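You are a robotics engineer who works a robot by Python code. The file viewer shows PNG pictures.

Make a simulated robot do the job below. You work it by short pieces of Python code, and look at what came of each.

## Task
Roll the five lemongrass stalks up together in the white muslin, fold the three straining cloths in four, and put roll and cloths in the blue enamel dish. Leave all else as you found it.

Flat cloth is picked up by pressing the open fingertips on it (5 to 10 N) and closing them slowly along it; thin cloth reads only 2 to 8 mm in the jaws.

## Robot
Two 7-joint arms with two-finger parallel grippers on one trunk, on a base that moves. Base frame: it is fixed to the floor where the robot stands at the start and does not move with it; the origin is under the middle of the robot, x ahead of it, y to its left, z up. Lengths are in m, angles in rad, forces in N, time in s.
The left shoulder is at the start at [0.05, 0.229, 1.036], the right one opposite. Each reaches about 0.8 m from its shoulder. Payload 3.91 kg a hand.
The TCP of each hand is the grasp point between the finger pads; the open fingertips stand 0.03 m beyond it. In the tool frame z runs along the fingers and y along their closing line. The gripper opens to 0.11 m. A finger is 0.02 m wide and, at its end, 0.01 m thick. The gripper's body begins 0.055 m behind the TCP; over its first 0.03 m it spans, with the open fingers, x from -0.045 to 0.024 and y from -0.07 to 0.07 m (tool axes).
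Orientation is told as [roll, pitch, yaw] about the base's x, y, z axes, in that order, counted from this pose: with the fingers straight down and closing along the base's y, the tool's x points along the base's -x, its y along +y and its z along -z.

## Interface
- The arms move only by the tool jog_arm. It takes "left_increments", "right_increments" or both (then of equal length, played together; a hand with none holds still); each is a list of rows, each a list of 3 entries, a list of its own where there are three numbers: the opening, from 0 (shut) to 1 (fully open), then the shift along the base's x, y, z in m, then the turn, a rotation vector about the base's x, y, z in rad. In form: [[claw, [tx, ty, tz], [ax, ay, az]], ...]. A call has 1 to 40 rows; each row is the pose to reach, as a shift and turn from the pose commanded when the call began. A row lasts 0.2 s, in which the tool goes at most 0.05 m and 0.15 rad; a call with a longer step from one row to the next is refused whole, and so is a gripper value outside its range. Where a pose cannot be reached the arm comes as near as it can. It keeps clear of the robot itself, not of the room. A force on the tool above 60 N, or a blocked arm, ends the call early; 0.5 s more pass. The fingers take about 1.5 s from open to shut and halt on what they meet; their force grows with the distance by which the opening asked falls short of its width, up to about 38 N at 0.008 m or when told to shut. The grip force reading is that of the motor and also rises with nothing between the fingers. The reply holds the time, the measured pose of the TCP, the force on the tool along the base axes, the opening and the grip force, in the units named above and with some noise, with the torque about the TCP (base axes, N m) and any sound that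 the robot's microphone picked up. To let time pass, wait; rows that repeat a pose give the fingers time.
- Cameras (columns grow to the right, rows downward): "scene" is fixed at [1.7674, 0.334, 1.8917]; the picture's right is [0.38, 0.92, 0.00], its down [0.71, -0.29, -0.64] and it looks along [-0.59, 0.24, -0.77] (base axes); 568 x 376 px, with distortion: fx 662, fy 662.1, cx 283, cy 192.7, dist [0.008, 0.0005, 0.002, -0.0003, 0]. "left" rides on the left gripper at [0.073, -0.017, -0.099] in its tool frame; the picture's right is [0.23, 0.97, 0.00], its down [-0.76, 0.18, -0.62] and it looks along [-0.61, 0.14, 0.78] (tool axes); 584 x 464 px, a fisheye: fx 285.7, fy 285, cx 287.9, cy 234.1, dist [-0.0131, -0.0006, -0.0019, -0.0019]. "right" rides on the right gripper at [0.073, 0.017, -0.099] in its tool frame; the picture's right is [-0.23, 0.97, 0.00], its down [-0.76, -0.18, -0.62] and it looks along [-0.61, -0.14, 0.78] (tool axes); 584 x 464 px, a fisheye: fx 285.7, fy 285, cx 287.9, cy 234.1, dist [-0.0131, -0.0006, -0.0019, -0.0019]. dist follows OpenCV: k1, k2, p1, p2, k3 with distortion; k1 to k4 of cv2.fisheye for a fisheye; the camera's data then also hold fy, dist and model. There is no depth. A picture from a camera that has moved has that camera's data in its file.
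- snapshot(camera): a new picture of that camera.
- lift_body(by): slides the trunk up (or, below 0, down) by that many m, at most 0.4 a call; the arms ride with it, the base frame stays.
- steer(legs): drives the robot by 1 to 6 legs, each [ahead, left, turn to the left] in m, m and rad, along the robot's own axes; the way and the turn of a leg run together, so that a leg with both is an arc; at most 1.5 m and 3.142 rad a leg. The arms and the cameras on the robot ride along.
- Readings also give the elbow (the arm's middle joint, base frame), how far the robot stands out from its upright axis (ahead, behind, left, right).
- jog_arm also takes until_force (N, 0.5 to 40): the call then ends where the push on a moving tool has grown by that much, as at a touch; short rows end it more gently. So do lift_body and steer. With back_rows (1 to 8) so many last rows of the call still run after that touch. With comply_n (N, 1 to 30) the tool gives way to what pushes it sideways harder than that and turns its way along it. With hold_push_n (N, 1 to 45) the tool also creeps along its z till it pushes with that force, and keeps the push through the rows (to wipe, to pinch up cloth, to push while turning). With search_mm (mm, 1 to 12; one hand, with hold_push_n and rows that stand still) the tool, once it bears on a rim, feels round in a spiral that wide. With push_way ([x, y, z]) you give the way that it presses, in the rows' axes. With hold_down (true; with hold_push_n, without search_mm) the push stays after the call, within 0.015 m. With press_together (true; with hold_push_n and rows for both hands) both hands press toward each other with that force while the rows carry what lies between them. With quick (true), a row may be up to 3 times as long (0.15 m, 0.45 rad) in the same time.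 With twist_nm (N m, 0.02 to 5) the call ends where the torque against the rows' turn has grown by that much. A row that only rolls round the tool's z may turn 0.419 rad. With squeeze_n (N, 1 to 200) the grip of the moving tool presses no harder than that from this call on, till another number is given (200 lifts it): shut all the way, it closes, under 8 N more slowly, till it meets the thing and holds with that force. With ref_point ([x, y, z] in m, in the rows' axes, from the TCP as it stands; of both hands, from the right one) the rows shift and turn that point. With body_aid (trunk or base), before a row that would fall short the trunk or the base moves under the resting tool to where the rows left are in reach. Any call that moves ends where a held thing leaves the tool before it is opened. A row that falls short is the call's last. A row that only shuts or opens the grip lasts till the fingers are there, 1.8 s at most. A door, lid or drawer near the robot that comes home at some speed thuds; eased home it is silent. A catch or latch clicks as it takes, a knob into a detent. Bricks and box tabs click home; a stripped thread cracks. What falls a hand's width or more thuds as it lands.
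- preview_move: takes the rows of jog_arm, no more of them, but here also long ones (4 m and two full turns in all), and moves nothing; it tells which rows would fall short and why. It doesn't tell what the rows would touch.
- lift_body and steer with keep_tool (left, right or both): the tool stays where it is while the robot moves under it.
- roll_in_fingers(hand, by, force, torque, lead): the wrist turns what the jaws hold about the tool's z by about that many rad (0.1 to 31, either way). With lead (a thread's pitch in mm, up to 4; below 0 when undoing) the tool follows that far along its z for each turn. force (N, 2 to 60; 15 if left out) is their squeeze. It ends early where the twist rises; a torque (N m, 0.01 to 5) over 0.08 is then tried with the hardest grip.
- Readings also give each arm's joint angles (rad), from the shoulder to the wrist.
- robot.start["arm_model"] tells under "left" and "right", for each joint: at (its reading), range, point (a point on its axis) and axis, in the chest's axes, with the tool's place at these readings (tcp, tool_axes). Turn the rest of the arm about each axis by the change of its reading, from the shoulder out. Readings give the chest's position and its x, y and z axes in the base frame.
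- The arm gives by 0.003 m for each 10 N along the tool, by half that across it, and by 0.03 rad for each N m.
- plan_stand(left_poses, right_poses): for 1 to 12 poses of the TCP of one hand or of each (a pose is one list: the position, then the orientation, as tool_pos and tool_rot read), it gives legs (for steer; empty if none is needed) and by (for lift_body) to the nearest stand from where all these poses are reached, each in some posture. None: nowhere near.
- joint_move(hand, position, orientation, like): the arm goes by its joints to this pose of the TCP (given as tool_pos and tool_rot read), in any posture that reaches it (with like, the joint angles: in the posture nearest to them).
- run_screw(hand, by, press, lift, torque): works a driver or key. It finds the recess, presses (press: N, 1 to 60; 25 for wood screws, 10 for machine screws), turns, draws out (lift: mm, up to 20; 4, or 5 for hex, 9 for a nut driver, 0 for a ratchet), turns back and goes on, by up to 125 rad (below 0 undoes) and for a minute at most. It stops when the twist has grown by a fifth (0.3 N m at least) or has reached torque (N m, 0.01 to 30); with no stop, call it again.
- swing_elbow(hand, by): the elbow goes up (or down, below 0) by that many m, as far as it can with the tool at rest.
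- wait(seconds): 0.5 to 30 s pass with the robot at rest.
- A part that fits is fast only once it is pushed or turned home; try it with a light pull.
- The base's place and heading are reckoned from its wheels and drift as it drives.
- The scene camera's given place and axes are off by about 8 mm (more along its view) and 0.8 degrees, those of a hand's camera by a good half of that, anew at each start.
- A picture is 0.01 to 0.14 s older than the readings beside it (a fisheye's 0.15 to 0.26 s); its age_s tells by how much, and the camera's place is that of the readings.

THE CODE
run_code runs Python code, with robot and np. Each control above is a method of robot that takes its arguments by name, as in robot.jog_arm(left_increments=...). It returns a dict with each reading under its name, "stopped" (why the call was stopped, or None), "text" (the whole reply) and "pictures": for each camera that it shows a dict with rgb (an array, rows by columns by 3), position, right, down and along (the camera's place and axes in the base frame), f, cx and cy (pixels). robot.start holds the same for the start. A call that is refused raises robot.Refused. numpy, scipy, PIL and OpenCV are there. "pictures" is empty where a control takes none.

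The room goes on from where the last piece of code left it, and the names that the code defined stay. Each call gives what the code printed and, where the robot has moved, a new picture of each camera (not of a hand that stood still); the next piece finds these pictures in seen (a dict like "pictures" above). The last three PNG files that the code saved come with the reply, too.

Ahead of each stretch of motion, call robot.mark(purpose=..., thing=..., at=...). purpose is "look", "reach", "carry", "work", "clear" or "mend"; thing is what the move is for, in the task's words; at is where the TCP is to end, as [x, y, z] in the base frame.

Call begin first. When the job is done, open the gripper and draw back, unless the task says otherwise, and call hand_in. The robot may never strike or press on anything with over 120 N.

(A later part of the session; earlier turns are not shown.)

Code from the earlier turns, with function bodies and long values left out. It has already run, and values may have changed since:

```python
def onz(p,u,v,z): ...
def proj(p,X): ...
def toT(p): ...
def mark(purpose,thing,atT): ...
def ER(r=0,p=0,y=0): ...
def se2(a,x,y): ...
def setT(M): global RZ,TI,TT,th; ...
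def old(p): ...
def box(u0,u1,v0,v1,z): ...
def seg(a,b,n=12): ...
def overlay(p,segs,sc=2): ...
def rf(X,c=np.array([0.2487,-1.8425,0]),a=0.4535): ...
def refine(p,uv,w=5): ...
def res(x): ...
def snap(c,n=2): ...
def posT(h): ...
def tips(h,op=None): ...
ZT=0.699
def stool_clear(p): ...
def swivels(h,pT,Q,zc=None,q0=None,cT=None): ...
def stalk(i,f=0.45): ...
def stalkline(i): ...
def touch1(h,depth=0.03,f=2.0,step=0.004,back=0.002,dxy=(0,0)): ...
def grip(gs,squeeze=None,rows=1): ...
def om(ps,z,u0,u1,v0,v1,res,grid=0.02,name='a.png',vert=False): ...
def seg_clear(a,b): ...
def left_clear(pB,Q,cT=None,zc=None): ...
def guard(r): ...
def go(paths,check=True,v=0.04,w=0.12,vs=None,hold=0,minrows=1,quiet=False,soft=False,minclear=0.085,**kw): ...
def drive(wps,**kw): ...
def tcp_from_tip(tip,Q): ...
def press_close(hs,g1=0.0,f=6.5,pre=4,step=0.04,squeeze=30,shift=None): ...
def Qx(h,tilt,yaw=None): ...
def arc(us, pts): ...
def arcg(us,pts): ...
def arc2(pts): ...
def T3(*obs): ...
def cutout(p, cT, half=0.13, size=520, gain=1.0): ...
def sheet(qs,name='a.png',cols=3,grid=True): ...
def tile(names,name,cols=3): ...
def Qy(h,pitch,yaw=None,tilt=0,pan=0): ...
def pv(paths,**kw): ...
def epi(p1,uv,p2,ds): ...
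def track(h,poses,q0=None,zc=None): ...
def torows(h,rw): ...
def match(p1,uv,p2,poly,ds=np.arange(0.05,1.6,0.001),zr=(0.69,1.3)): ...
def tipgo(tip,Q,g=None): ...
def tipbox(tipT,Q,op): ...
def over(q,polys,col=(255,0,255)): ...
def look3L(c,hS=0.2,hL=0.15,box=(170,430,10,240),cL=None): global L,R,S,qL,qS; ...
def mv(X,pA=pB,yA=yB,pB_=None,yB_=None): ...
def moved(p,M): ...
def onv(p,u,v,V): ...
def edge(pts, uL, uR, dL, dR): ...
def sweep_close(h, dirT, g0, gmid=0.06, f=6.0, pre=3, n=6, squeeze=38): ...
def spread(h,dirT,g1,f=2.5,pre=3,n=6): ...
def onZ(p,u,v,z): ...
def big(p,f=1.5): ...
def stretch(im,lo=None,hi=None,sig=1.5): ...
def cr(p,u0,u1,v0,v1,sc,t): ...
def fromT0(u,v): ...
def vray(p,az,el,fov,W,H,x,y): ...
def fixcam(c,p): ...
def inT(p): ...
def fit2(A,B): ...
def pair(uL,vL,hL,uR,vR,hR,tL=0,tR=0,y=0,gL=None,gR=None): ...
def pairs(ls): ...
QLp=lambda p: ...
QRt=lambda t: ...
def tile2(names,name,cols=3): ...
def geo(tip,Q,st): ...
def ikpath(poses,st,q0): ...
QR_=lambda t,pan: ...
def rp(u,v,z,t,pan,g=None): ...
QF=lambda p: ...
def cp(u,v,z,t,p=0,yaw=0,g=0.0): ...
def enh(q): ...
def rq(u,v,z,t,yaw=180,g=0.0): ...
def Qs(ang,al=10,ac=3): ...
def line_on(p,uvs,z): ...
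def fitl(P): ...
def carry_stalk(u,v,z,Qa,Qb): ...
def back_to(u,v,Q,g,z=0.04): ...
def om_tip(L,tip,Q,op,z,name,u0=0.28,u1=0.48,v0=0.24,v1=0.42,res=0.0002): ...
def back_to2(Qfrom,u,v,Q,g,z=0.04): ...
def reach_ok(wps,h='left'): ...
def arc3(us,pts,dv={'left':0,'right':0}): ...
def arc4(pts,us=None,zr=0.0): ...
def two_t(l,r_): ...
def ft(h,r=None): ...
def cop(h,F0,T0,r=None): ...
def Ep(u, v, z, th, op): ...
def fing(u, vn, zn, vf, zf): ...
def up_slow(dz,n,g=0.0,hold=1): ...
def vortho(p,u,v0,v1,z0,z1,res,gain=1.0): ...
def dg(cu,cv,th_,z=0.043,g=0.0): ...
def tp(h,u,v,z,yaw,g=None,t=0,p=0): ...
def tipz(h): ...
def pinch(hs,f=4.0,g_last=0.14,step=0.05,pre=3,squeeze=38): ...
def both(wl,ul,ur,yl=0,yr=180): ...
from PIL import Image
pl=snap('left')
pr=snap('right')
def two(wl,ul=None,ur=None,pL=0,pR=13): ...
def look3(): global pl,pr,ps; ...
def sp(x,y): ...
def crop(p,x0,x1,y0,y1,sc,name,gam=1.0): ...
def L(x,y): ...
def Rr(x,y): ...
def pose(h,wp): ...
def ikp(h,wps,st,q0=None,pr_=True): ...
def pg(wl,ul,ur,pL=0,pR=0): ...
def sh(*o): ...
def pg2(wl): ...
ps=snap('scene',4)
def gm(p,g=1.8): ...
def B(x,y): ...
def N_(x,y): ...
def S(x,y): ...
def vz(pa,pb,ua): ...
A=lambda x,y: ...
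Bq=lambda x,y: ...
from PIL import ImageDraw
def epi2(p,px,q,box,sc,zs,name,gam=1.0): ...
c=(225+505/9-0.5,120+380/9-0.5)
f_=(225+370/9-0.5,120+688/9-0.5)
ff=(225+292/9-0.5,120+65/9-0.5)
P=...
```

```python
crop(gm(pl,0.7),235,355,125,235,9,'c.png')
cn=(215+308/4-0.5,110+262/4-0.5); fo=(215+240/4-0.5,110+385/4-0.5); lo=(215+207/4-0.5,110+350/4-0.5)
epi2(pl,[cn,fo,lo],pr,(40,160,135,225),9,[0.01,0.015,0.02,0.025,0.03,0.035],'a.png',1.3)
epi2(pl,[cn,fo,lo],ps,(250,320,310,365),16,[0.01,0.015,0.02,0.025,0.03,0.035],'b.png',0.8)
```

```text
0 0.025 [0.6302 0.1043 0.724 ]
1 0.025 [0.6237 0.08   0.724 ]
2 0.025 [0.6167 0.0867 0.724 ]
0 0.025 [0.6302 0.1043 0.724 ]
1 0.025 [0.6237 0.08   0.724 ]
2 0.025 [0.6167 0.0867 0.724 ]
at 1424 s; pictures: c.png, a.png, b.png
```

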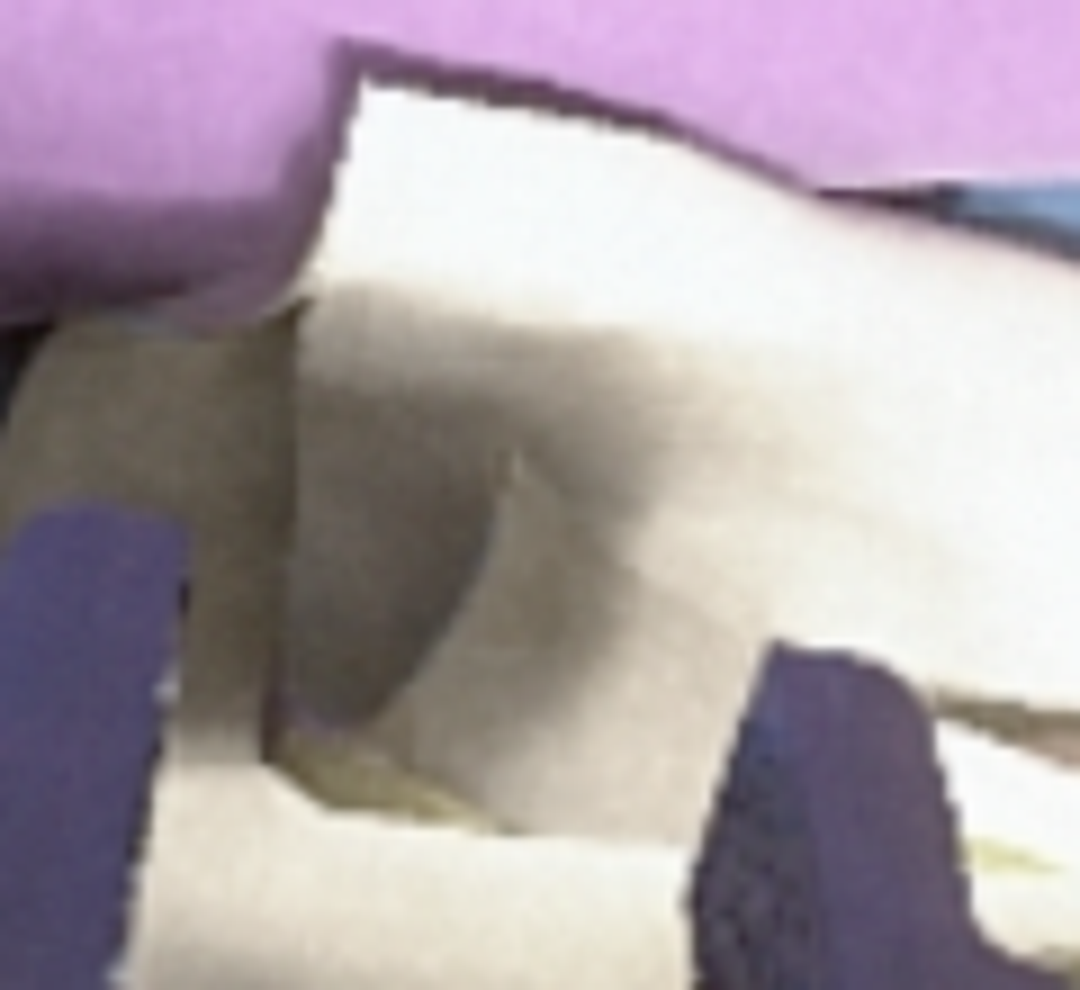

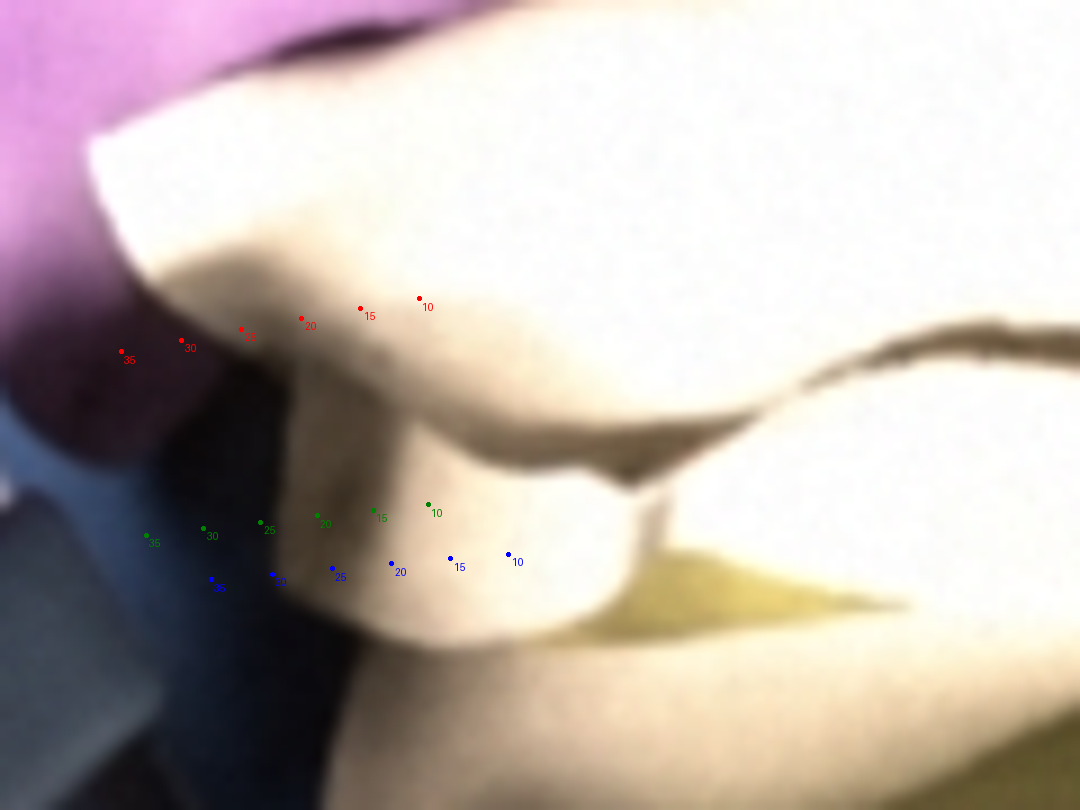

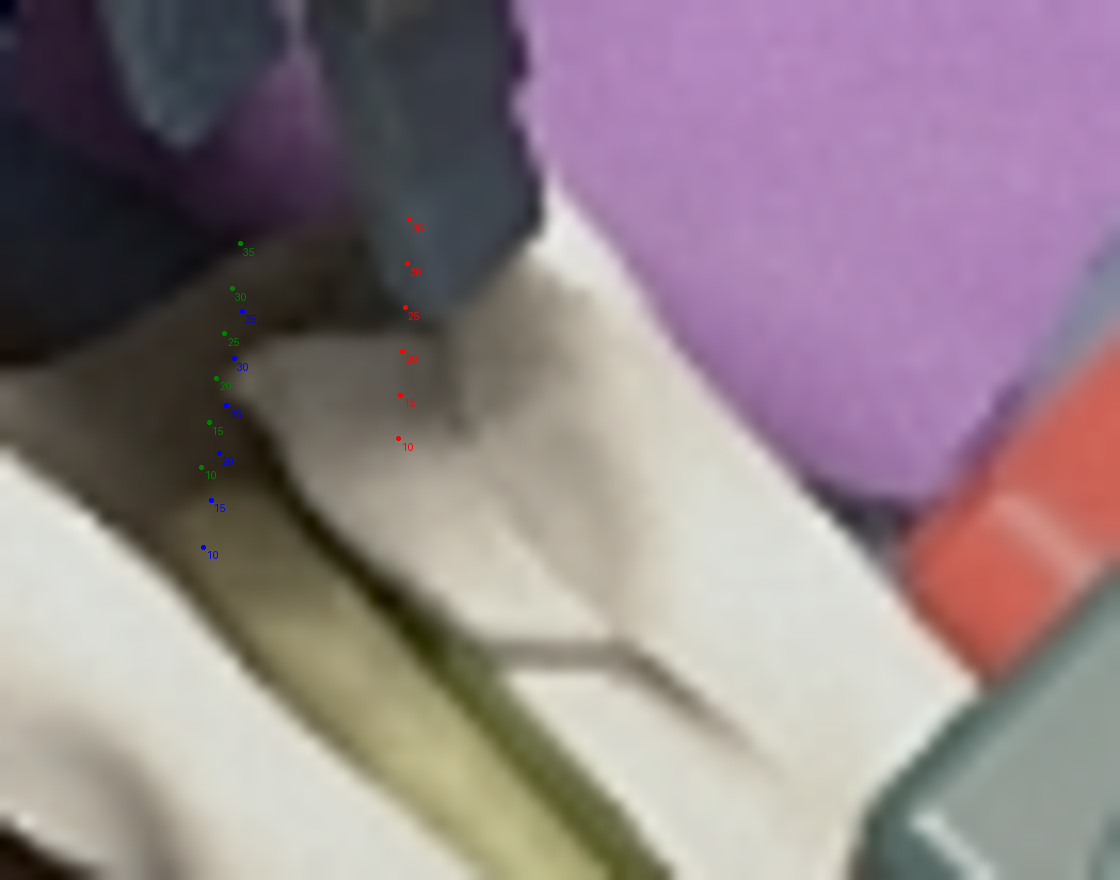

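```python
mark('reach','white muslin',[0.616,0.083,ZT+0.055])
r=go({'left':[tp('left',0.622,0.084,0.04,-90,0.26,0,-12)]},v=0.012,quiet=True)
r=go({'left':[tp('left',0.622,0.083,0.0255,-90,0.26,0,-12)]},v=0.004,soft=True,until_force=1.5)
print(tipz('left'))
look3()
crop(gm(pl,0.8),205,385,115,265,6,'m2.png')
crop(pr,30,170,125,235,8,'m3.png',1.0)
```

```text
t=1427.8 stopped=stopped in row 5 (left hand): the force on the tool changed by as much as was asked; the commanded pose now lies on the row's line, as far along as the tool got
  left [0.6153 0.0825 0.7543] [ 12.1   0.3 -90. ] F [-0.3, -0.5, 0.0] open 0.0291 gf 0.3
  # stops so far: 2
  # stopped in row 5 (left hand): the force on the tool changed by as much as was asked; the commanded pose now lies on the row's line, as far along as the tool got
  elbows [ 0.3529 -0.1046  1.0191] [ 1.0912 -0.0591  1.0361]
0.02529999999999999
at 1428 s; pictures: scene, left, m1.png, m2.png, m3.png
```

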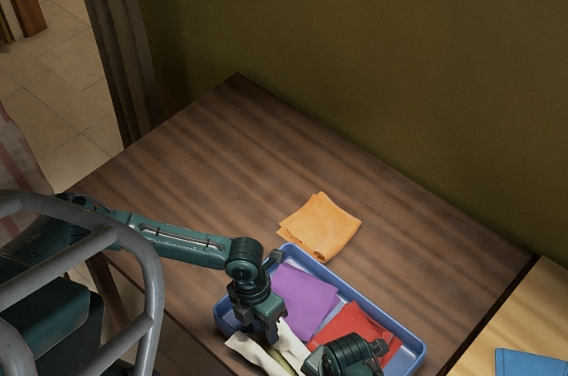

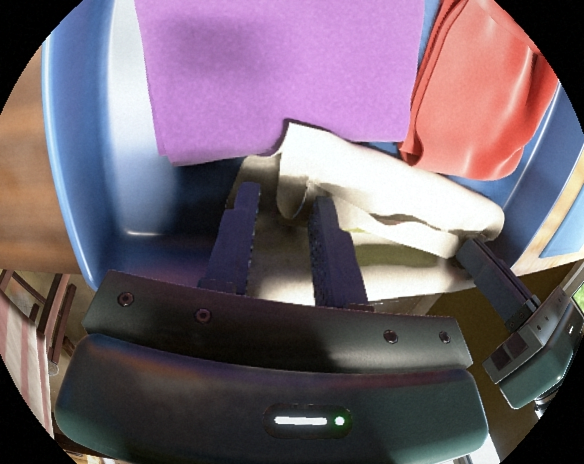

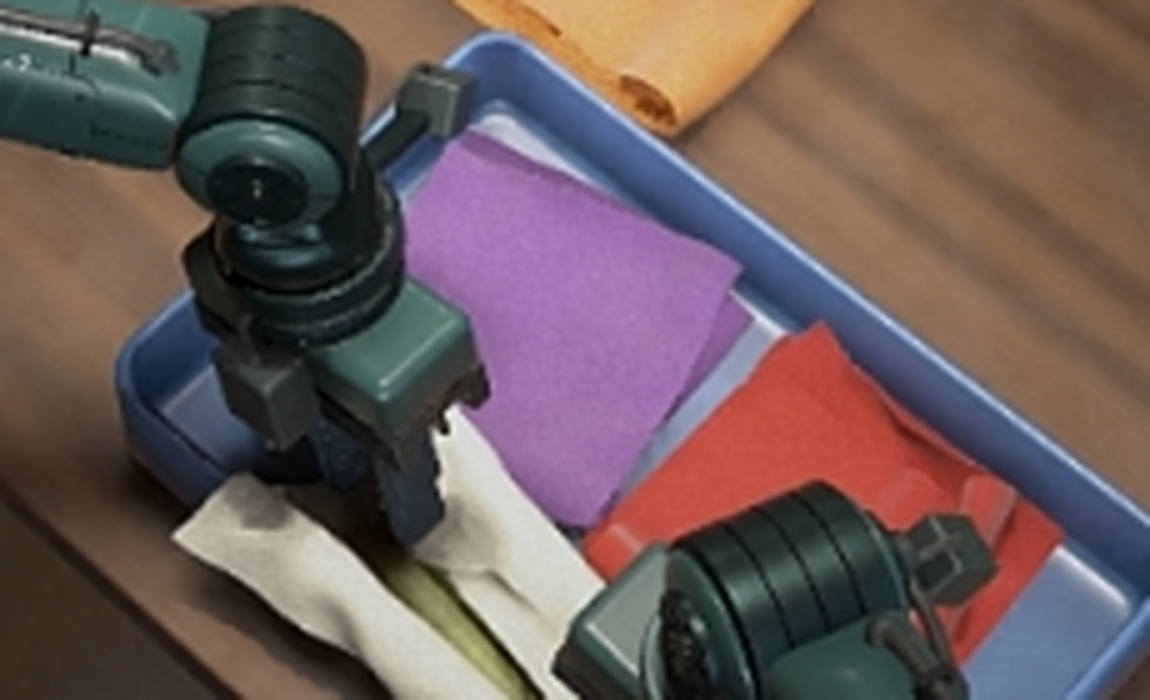

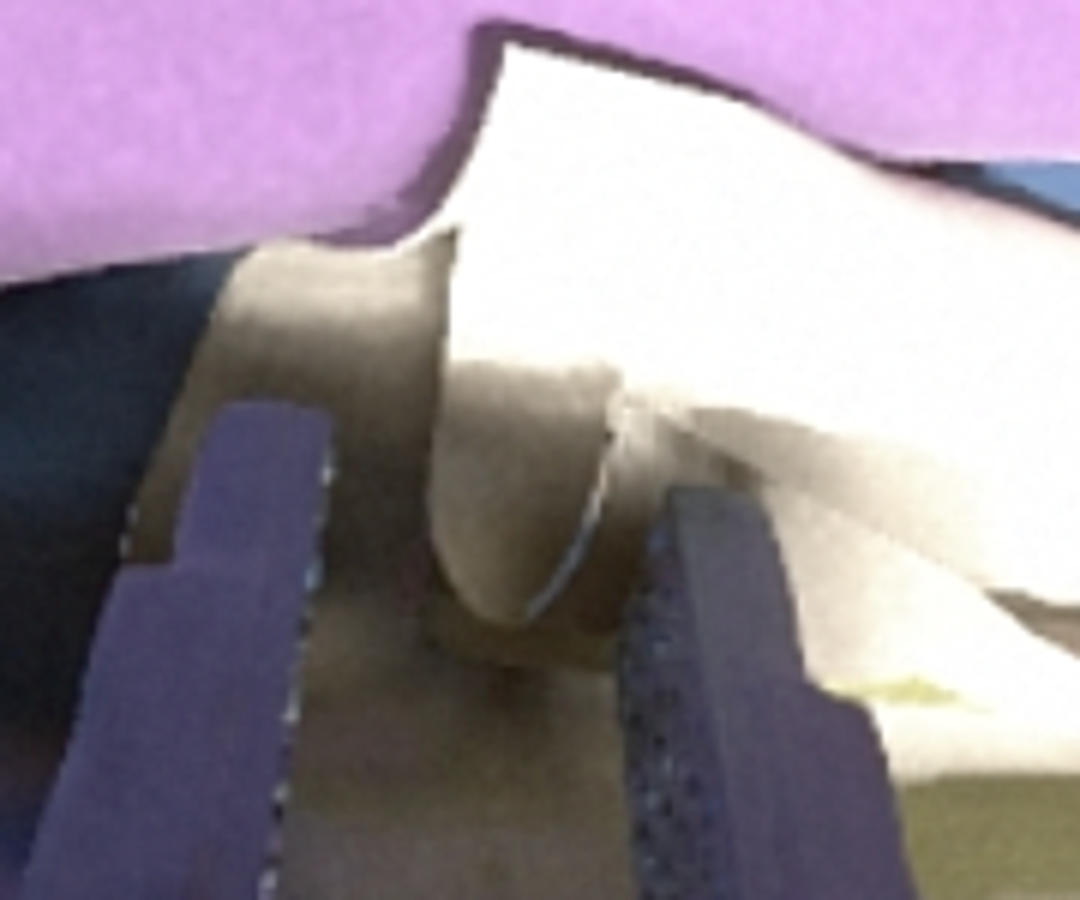

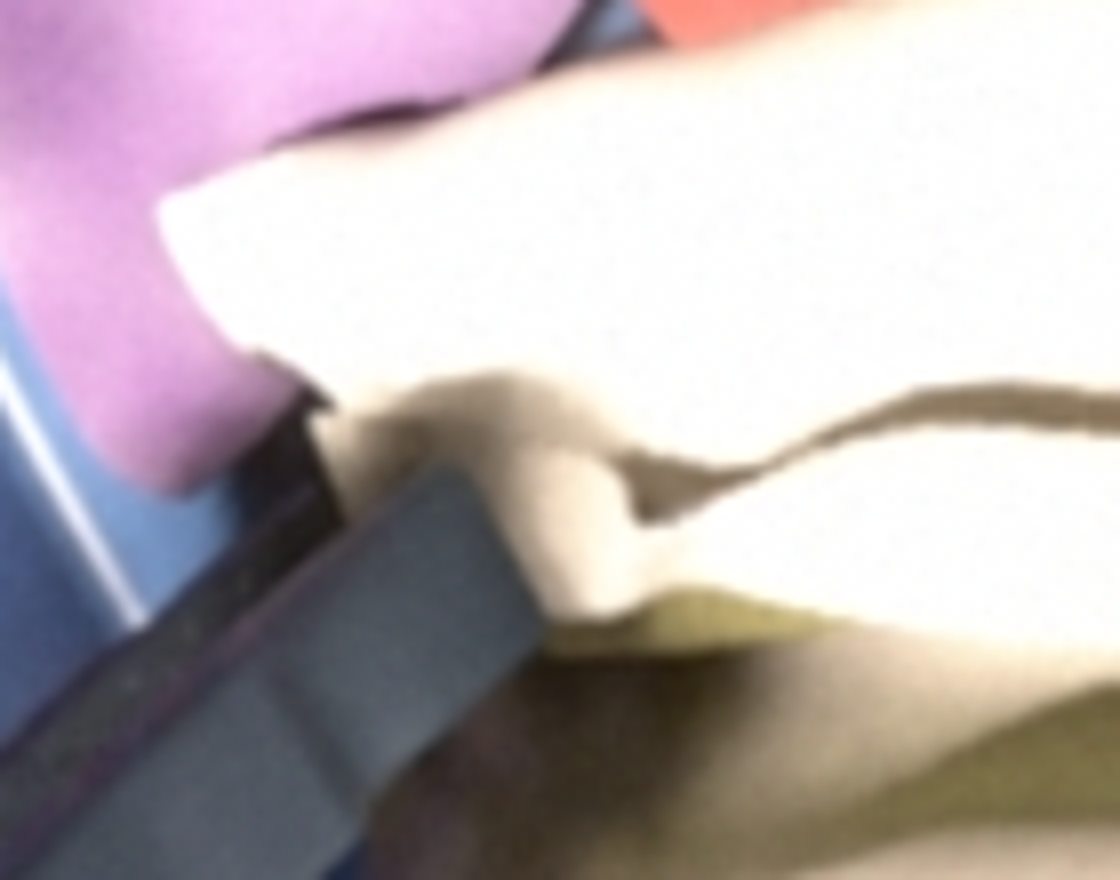

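```python
P={'left':[tp('left',0.617,0.083,0.0258,-90,0.14,0,-12)]}
r=go(P,v=0.0012,soft=True,quiet=True,squeeze_n=38)
r=go({'left':[tp('left',0.6125,0.083,0.0245,-90,0.0,0,-12)]},v=0.01,soft=True,hold=1)
look3()
crop(gm(pl,0.8),205,385,115,265,6,'m2.png')
crop(pr,30,170,125,235,8,'m3.png',1.0)
```

```text
t=1430.2 stopped=None
  left [0.6072 0.0822 0.7537] [ 12.4  -0.2 -90.4] F [4.0, 1.4, -0.1] open 0.0017 gf 38.3
  # stops so far: 2
  elbows [ 0.3493 -0.1083  1.0201] [ 1.0913 -0.0591  1.0351]
at 1430 s; pictures: scene, left, m1.png, m2.png, m3.png
```

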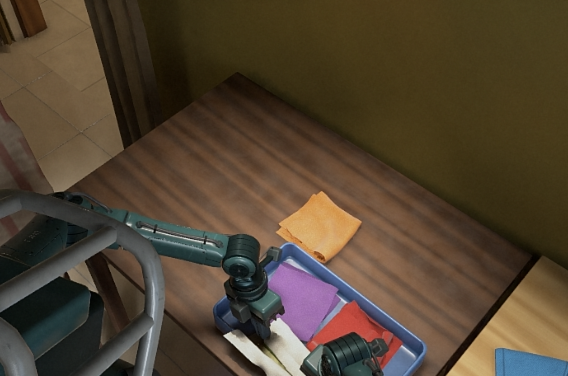

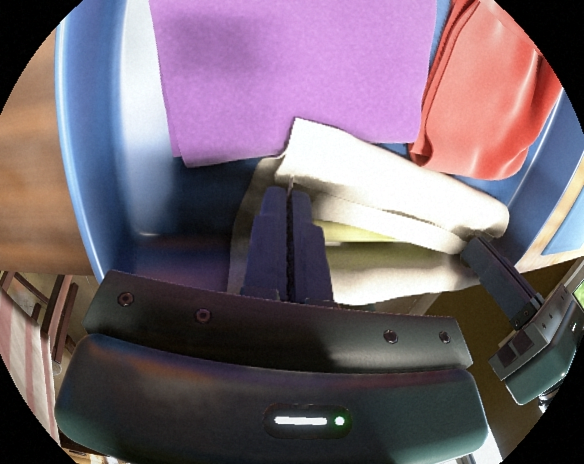

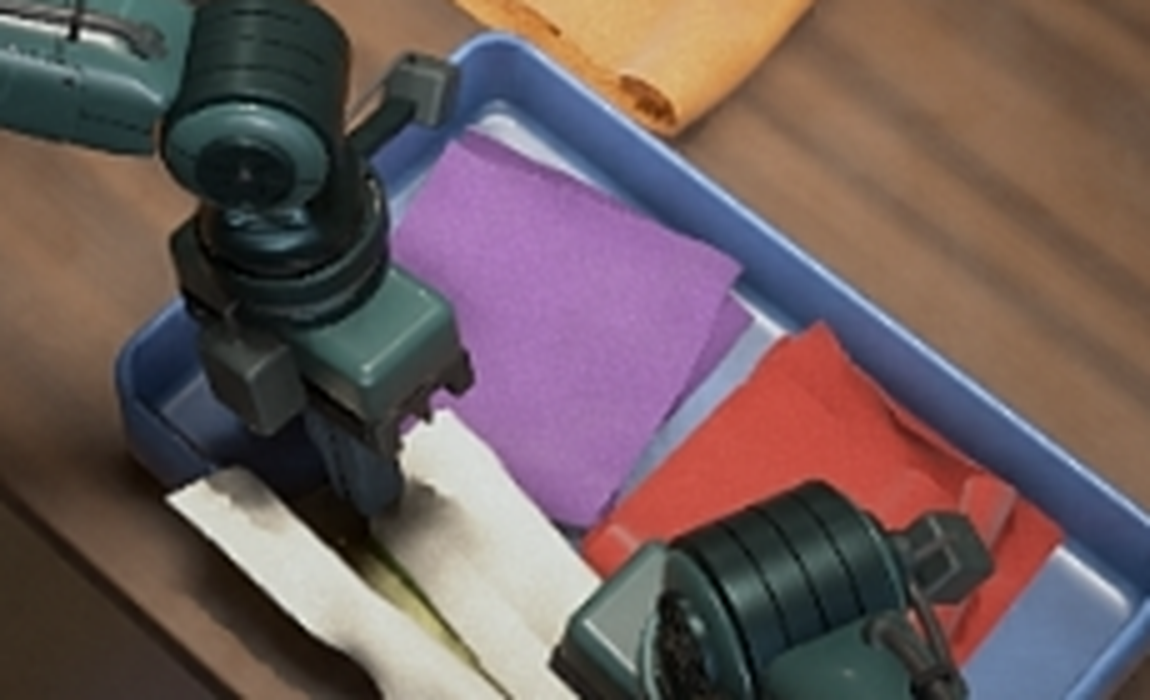

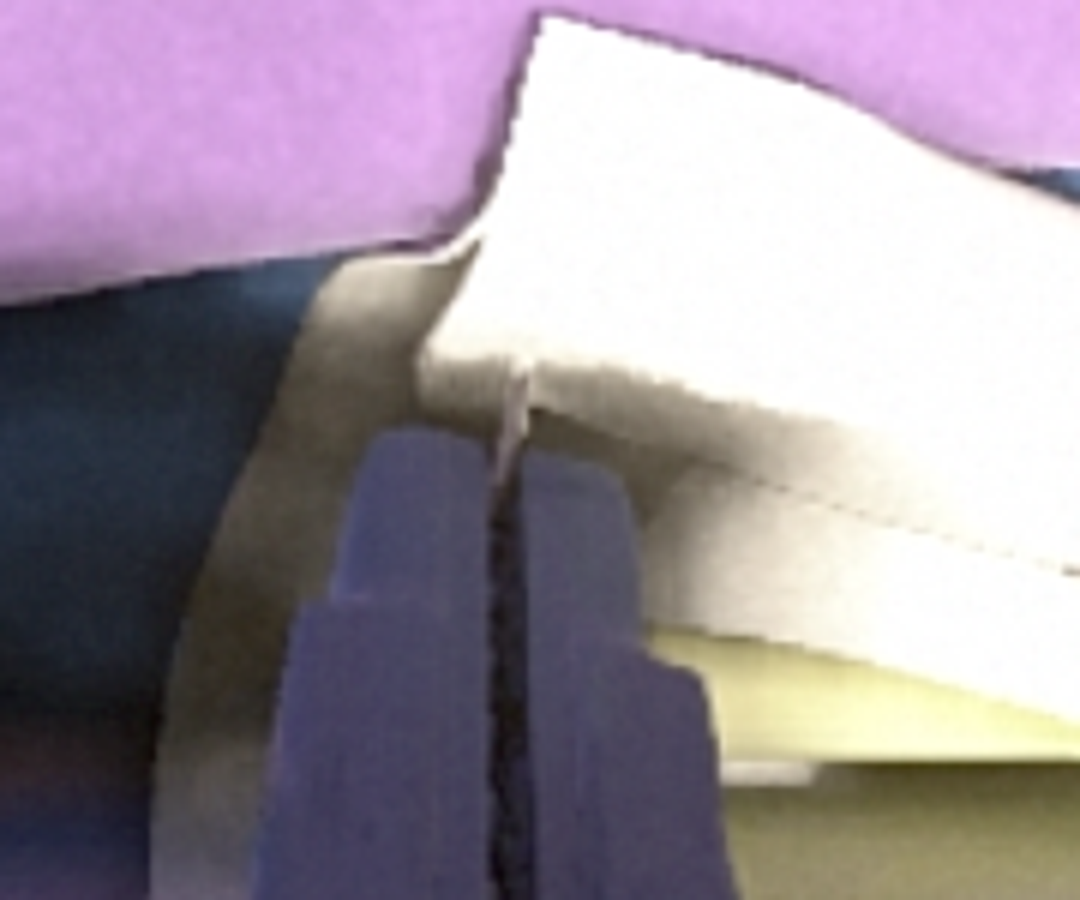

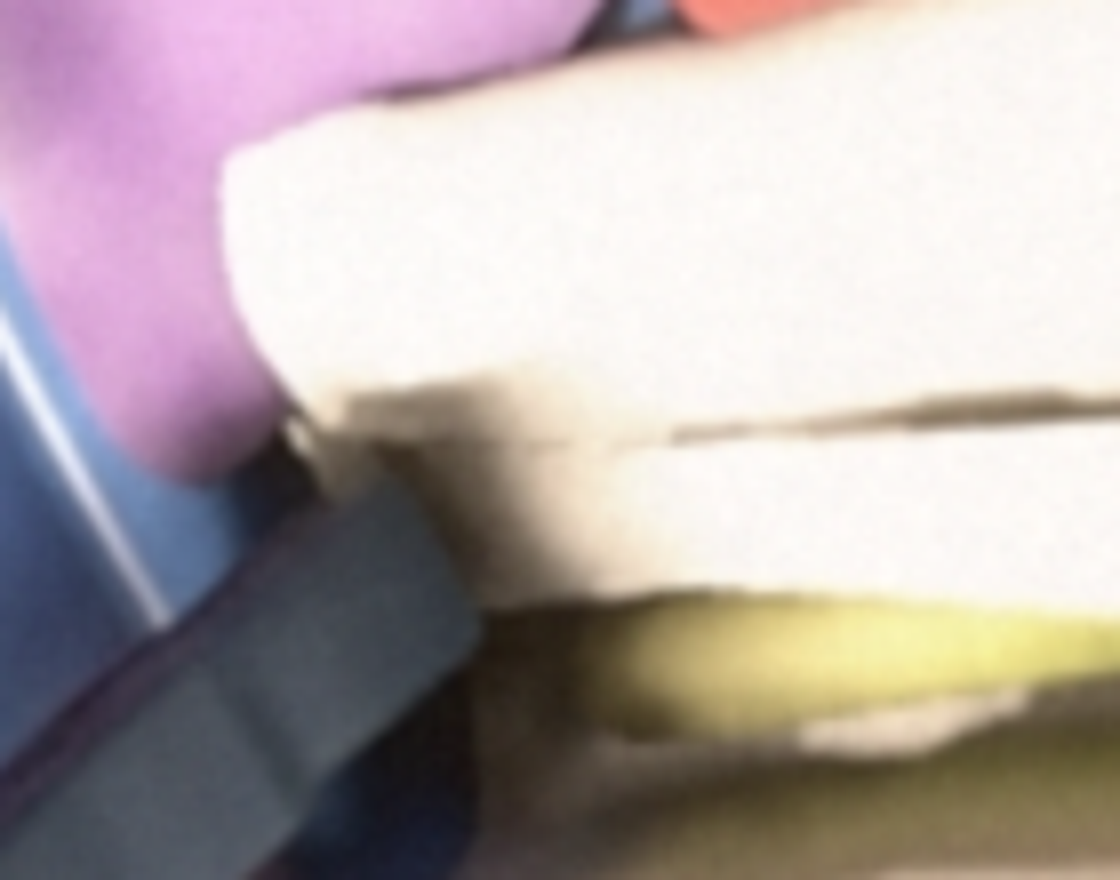

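```python
mark('work','white muslin',[0.596,0.165,ZT+0.085])
Lw=[(0.6135,0.084,0.036),(0.608,0.105,0.06),(0.604,0.135,0.062),(0.601,0.165,0.05)]
Rw=[(0.789,0.068,0.05),(0.785,0.10,0.062),(0.781,0.133,0.062),(0.778,0.165,0.05)]
P={'left':[tp('left',u,v,z+0.005,-90,0,0,-10) for u,v,z in Lw],'right':[tp('right',u,v,z,270,0,0,8) for u,v,z in Rw]}
pv(P,v=0.01)
r=go(P,v=0.01)
look3()
```

```text
13 rows; clear 0.15335932517568487 | every row is in reach
t=1433.5 stopped=None
  left [0.5946 0.1659 0.7826] [ 10.   -0.1 -89.6] F [2.4, 0.7, -0.9] open 0.0017 gf 37.8
  right [0.7828 0.1638 0.7786] [ -7.7   0.  -90.2] F [-1.2, -1.2, 0.5] open 0.0025 gf 38.4
  # stops so far: 2
  elbows [ 0.3877 -0.0703  1.0361] [ 1.0256 -0.0341  1.048 ]
at 1433 s; pictures: scene, right, left, m1.png, m2.png, m3.png
```

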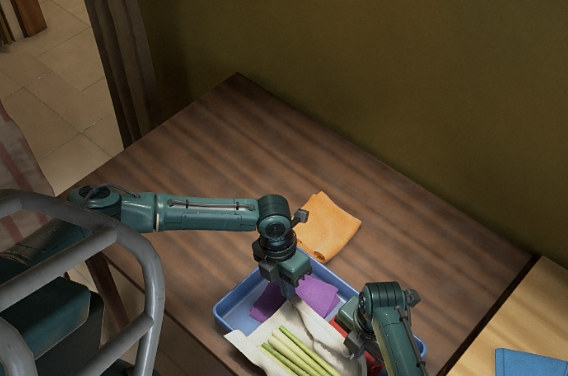

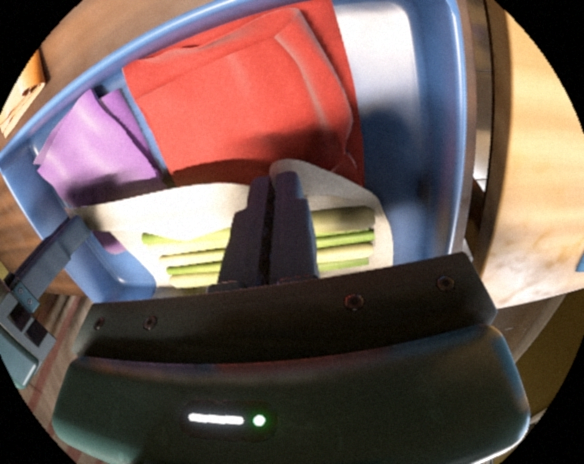

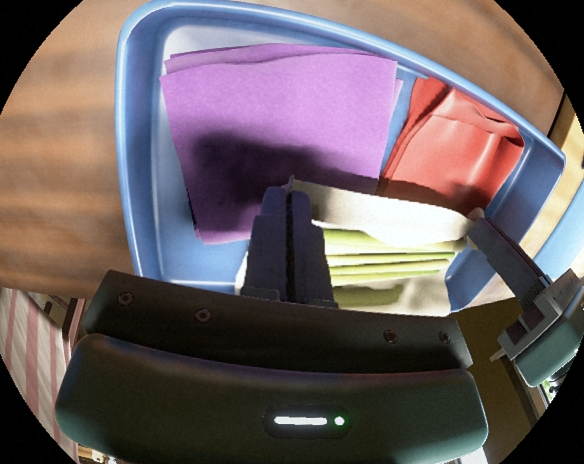

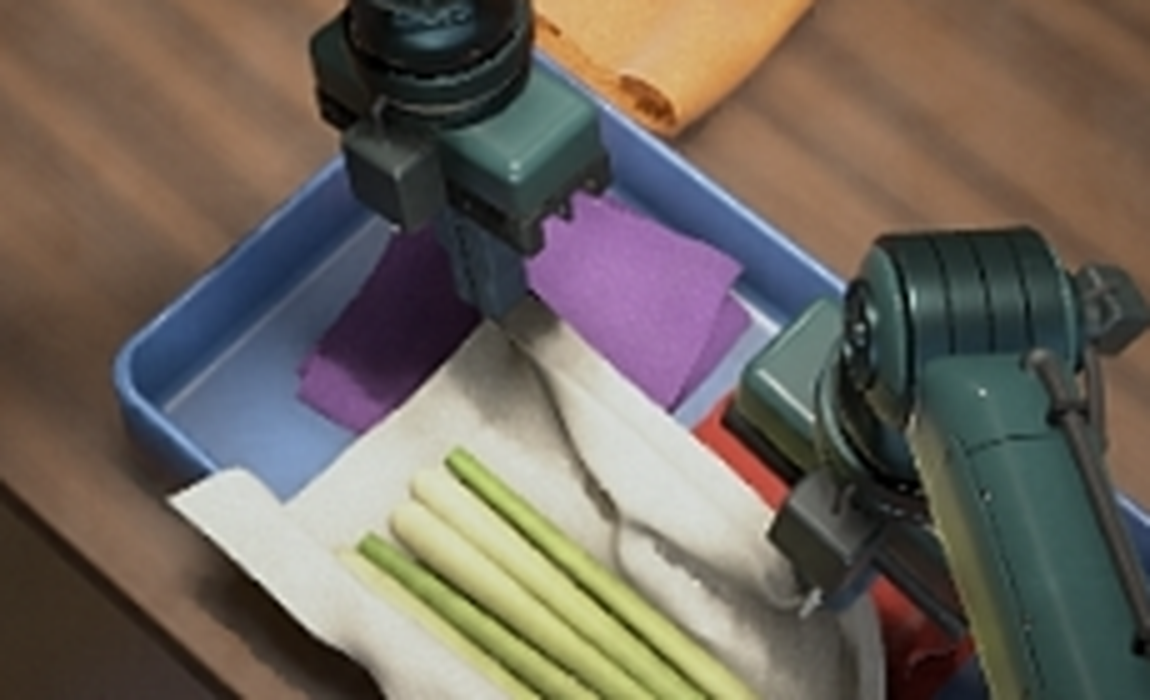

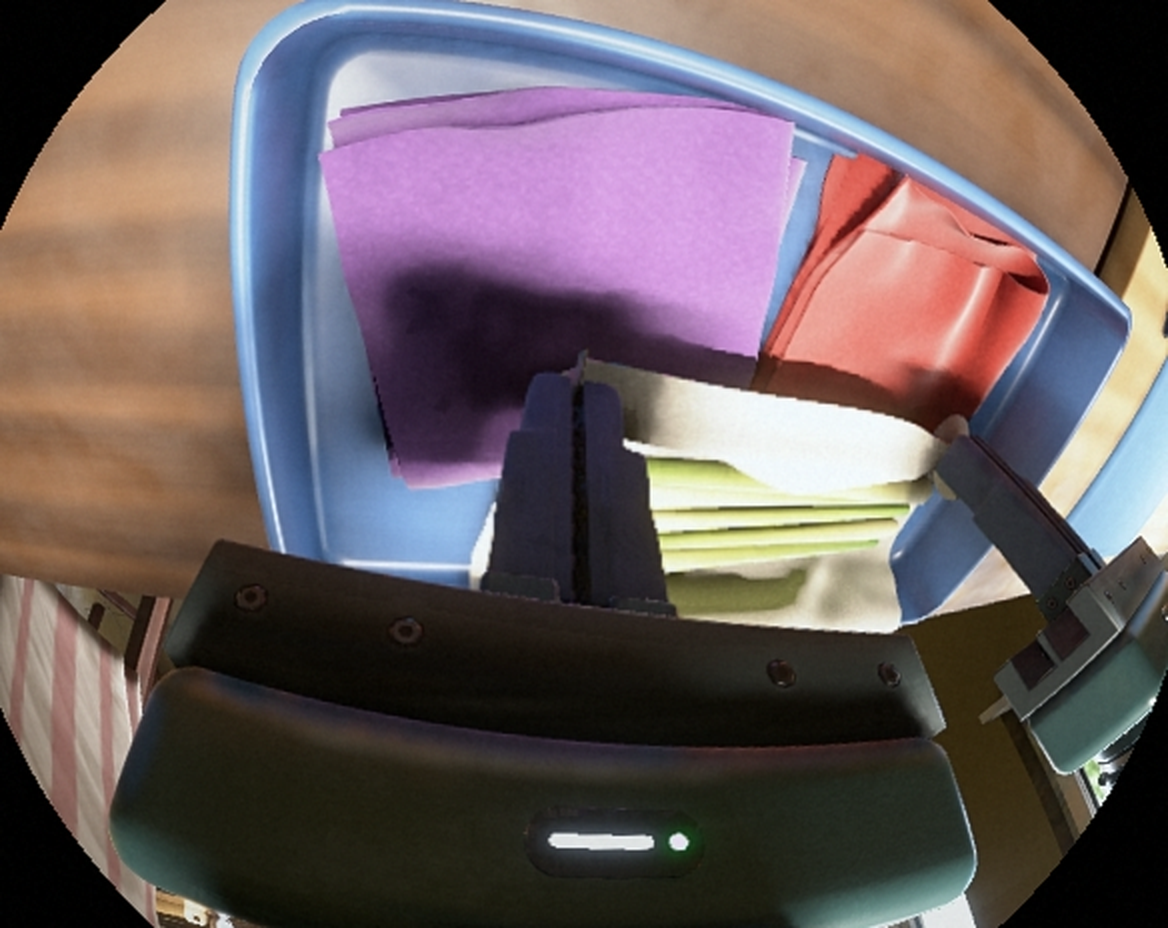

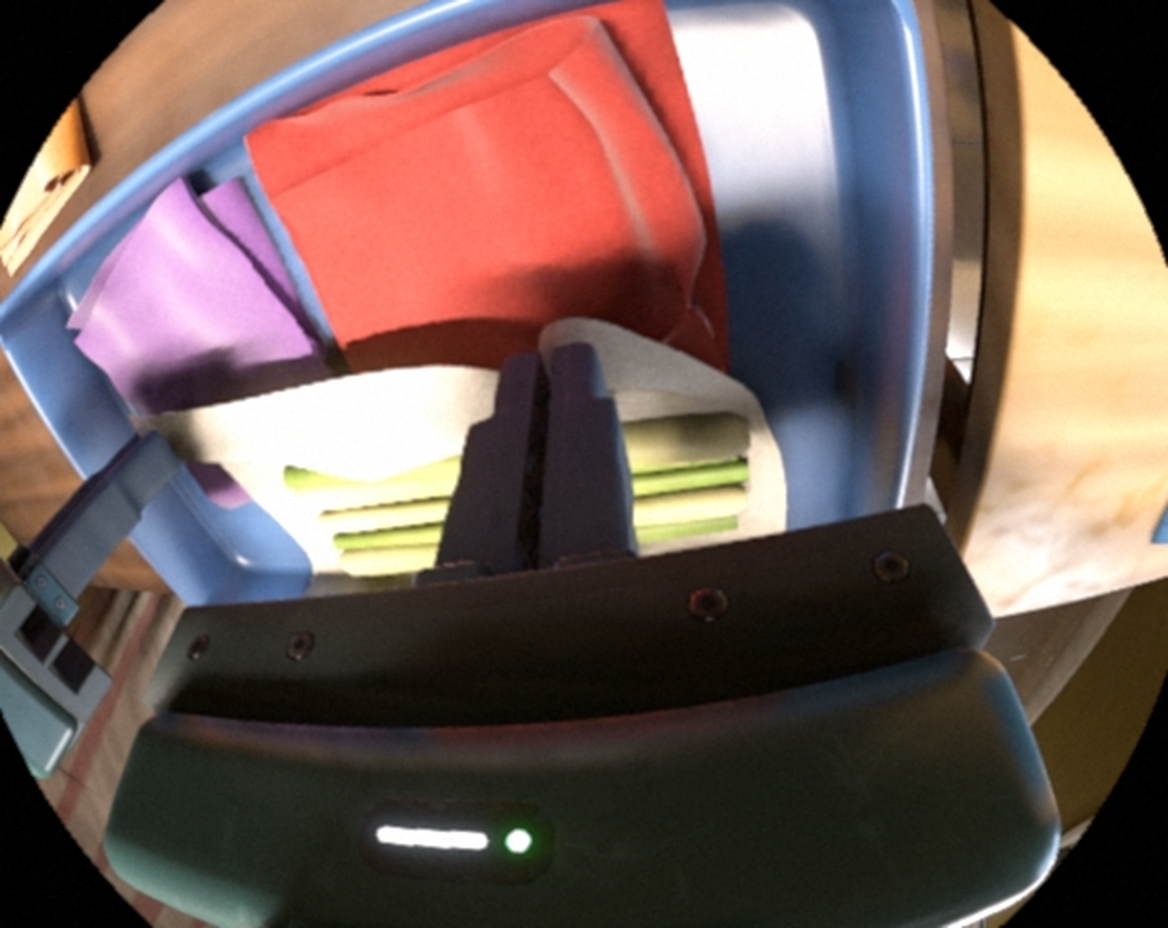

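```python
ps_prev=ps
Lw=[(0.599,0.182,0.046,8),(0.598,0.197,0.038,15)]
Rw=[(0.777,0.182,0.048,8),(0.776,0.197,0.042,15)]
P={'left':[tp('left',u,v,z+0.005,-90,0,t,-8) for u,v,z,t in Lw],'right':[tp('right',u,v,z,270,0,t,8) for u,v,z,t in Rw]}
pv(P,v=0.008)
r=go(P,v=0.008)
look3()
```

```text
5 rows; clear 0.18788669283445236 | every row is in reach
t=1435.0 stopped=None
  left [0.5936 0.1889 0.7701] [  7.7  15.2 -89.9] F [2.0, 0.7, -1.0] open 0.0017 gf 37.8
  right [0.7809 0.1903 0.7695] [ -8.   14.6 -89.8] F [-0.5, -1.2, 0.4] open 0.0025 gf 38.5
  # stops so far: 2
  elbows [ 0.3777 -0.0805  1.029 ] [ 1.0348 -0.0369  1.047 ]
at 1435 s; pictures: scene, right, left, m1.png, m2.png, m3.png
```

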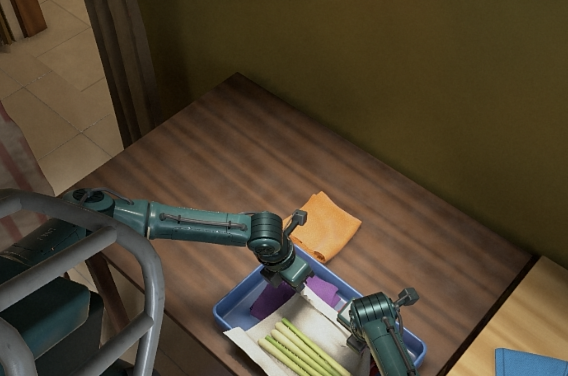

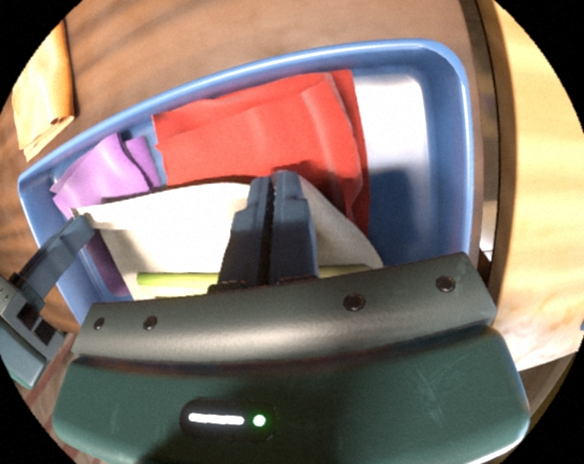

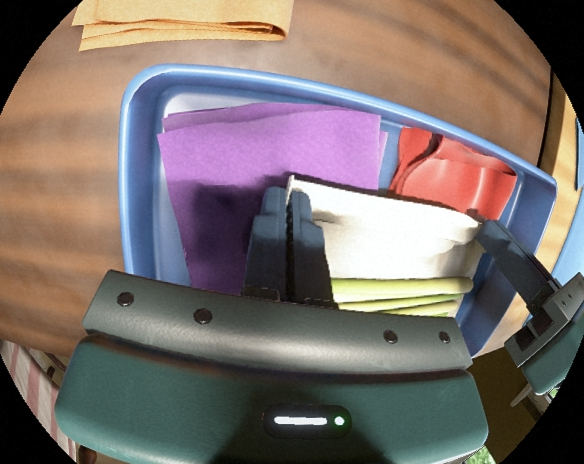

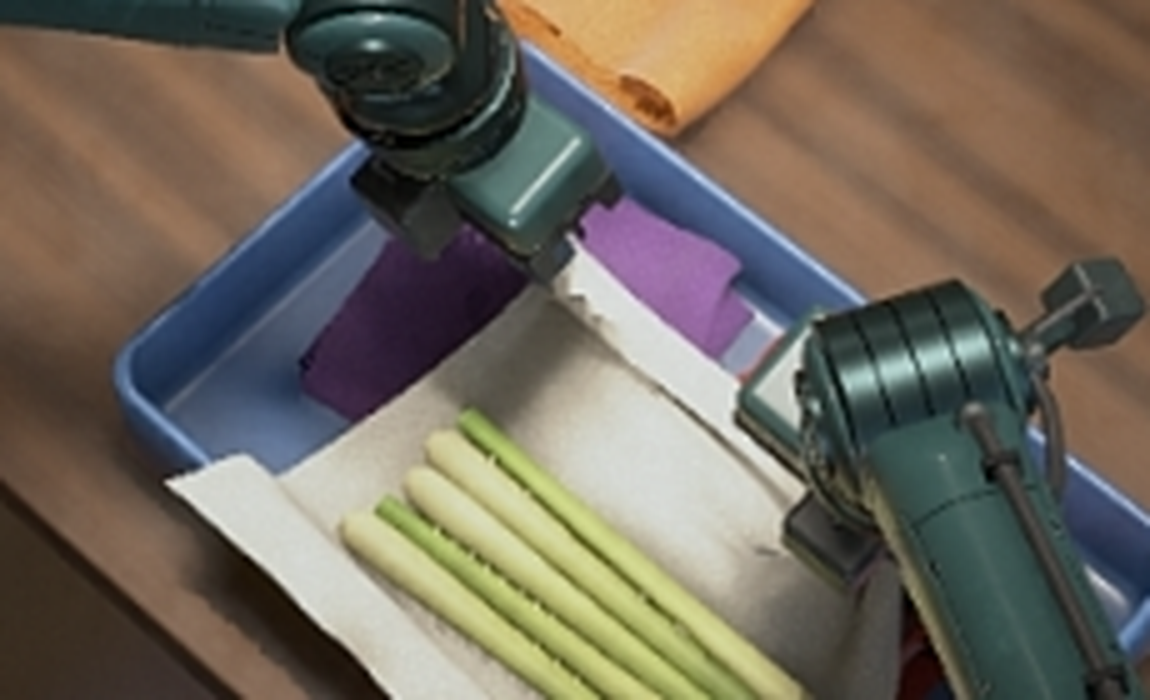

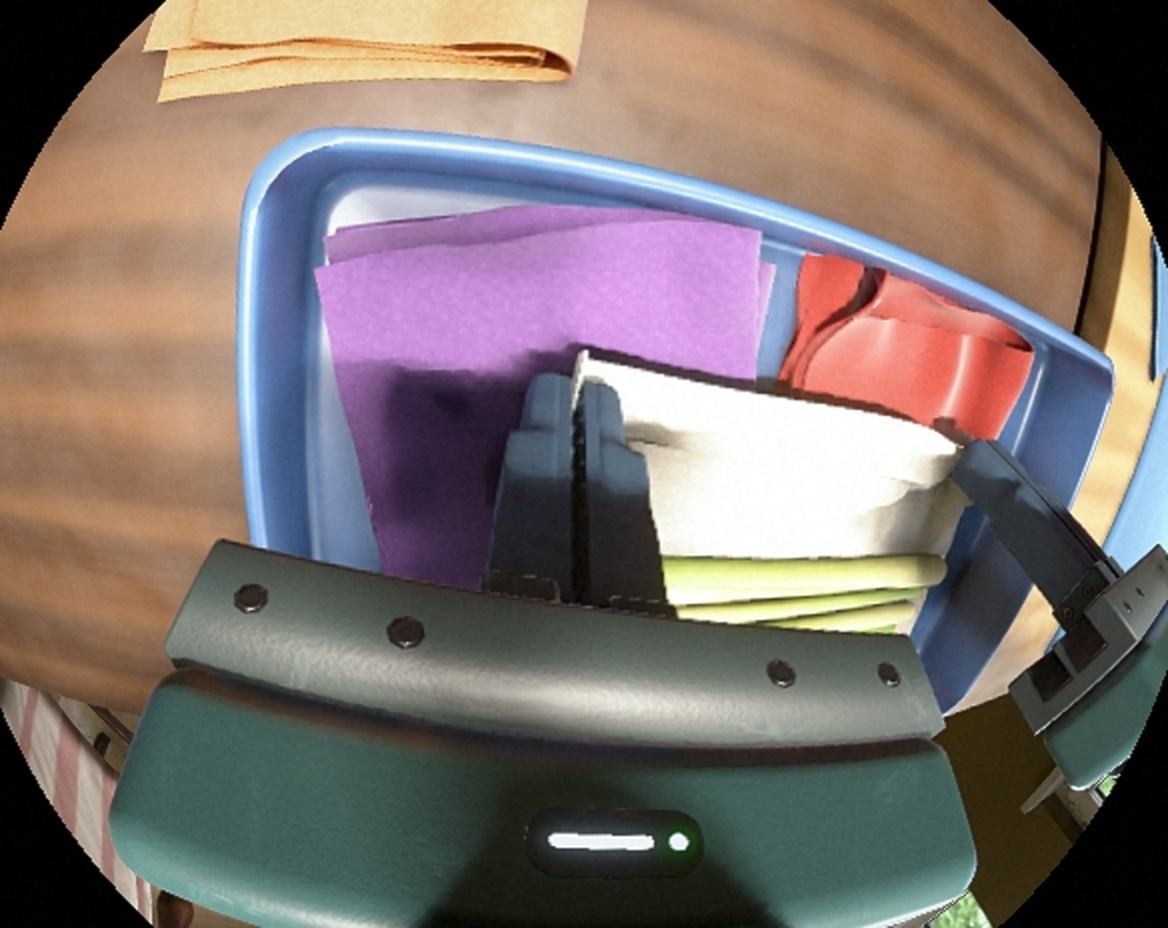

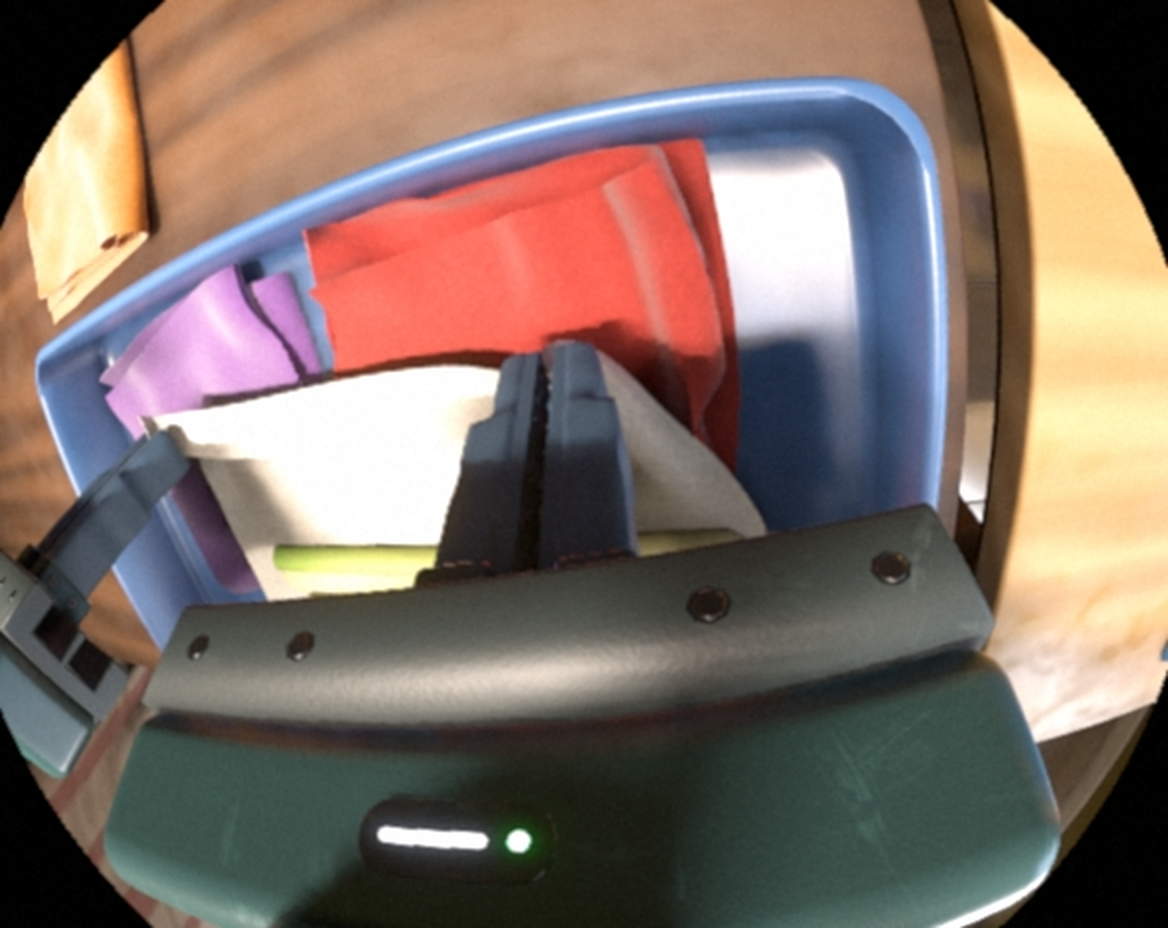

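```python
mark('work','white muslin',[0.596,0.175,ZT+0.045])
Lw=[(0.598,0.197,0.034,35),(0.598,0.197,0.029,50)]
Rw=[(0.776,0.197,0.038,35),(0.776,0.197,0.033,50)]
P={'left':[tp('left',u,v,z+0.005,-90,0,t,-3) for u,v,z,t in Lw],'right':[tp('right',u,v,z,270,0,t,3) for u,v,z,t in Rw]}
pv(P,v=0.008)
r=go(P,v=0.008,w=0.1)
P={'left':[tp('left',0.598,0.197,0.0215+0.005,-90,0,50,-3)],'right':[tp('right',0.776,0.197,0.025,270,0,50,3)]}
r=go(P,v=0.003,soft=True,until_force=3)
look3()
```

```text
7 rows; clear 0.15503753728512562 | every row is in reach
t=1437.0 stopped=None
  left [0.5966 0.1738 0.7526] [  2.8  49.9 -90.4] F [1.5, 0.6, -1.2] open 0.0017 gf 38.2
  right [0.777  0.1739 0.7516] [ -3.2  50.3 -90. ] F [-0.7, -1.1, 0.9] open 0.0025 gf 37.7
  # stops so far: 2
  elbows [ 0.358  -0.1351  0.982 ] [ 1.0463 -0.0635  1.0049]
t=1438.3 stopped=None
  left [0.5966 0.1749 0.7453] [  3.   49.9 -90. ] F [1.9, 1.3, -1.1] open 0.0017 gf 37.6
  right [0.7775 0.1743 0.7443] [ -3.   49.9 -90.1] F [-1.1, -2.1, 2.7] open 0.0025 gf 37.7
  # stops so far: 2
  elbows [ 0.3615 -0.1354  0.9791] [ 1.0428 -0.0649  1.0019]
at 1438 s; pictures: scene, right, left, m1.png, m2.png, m3.png
```

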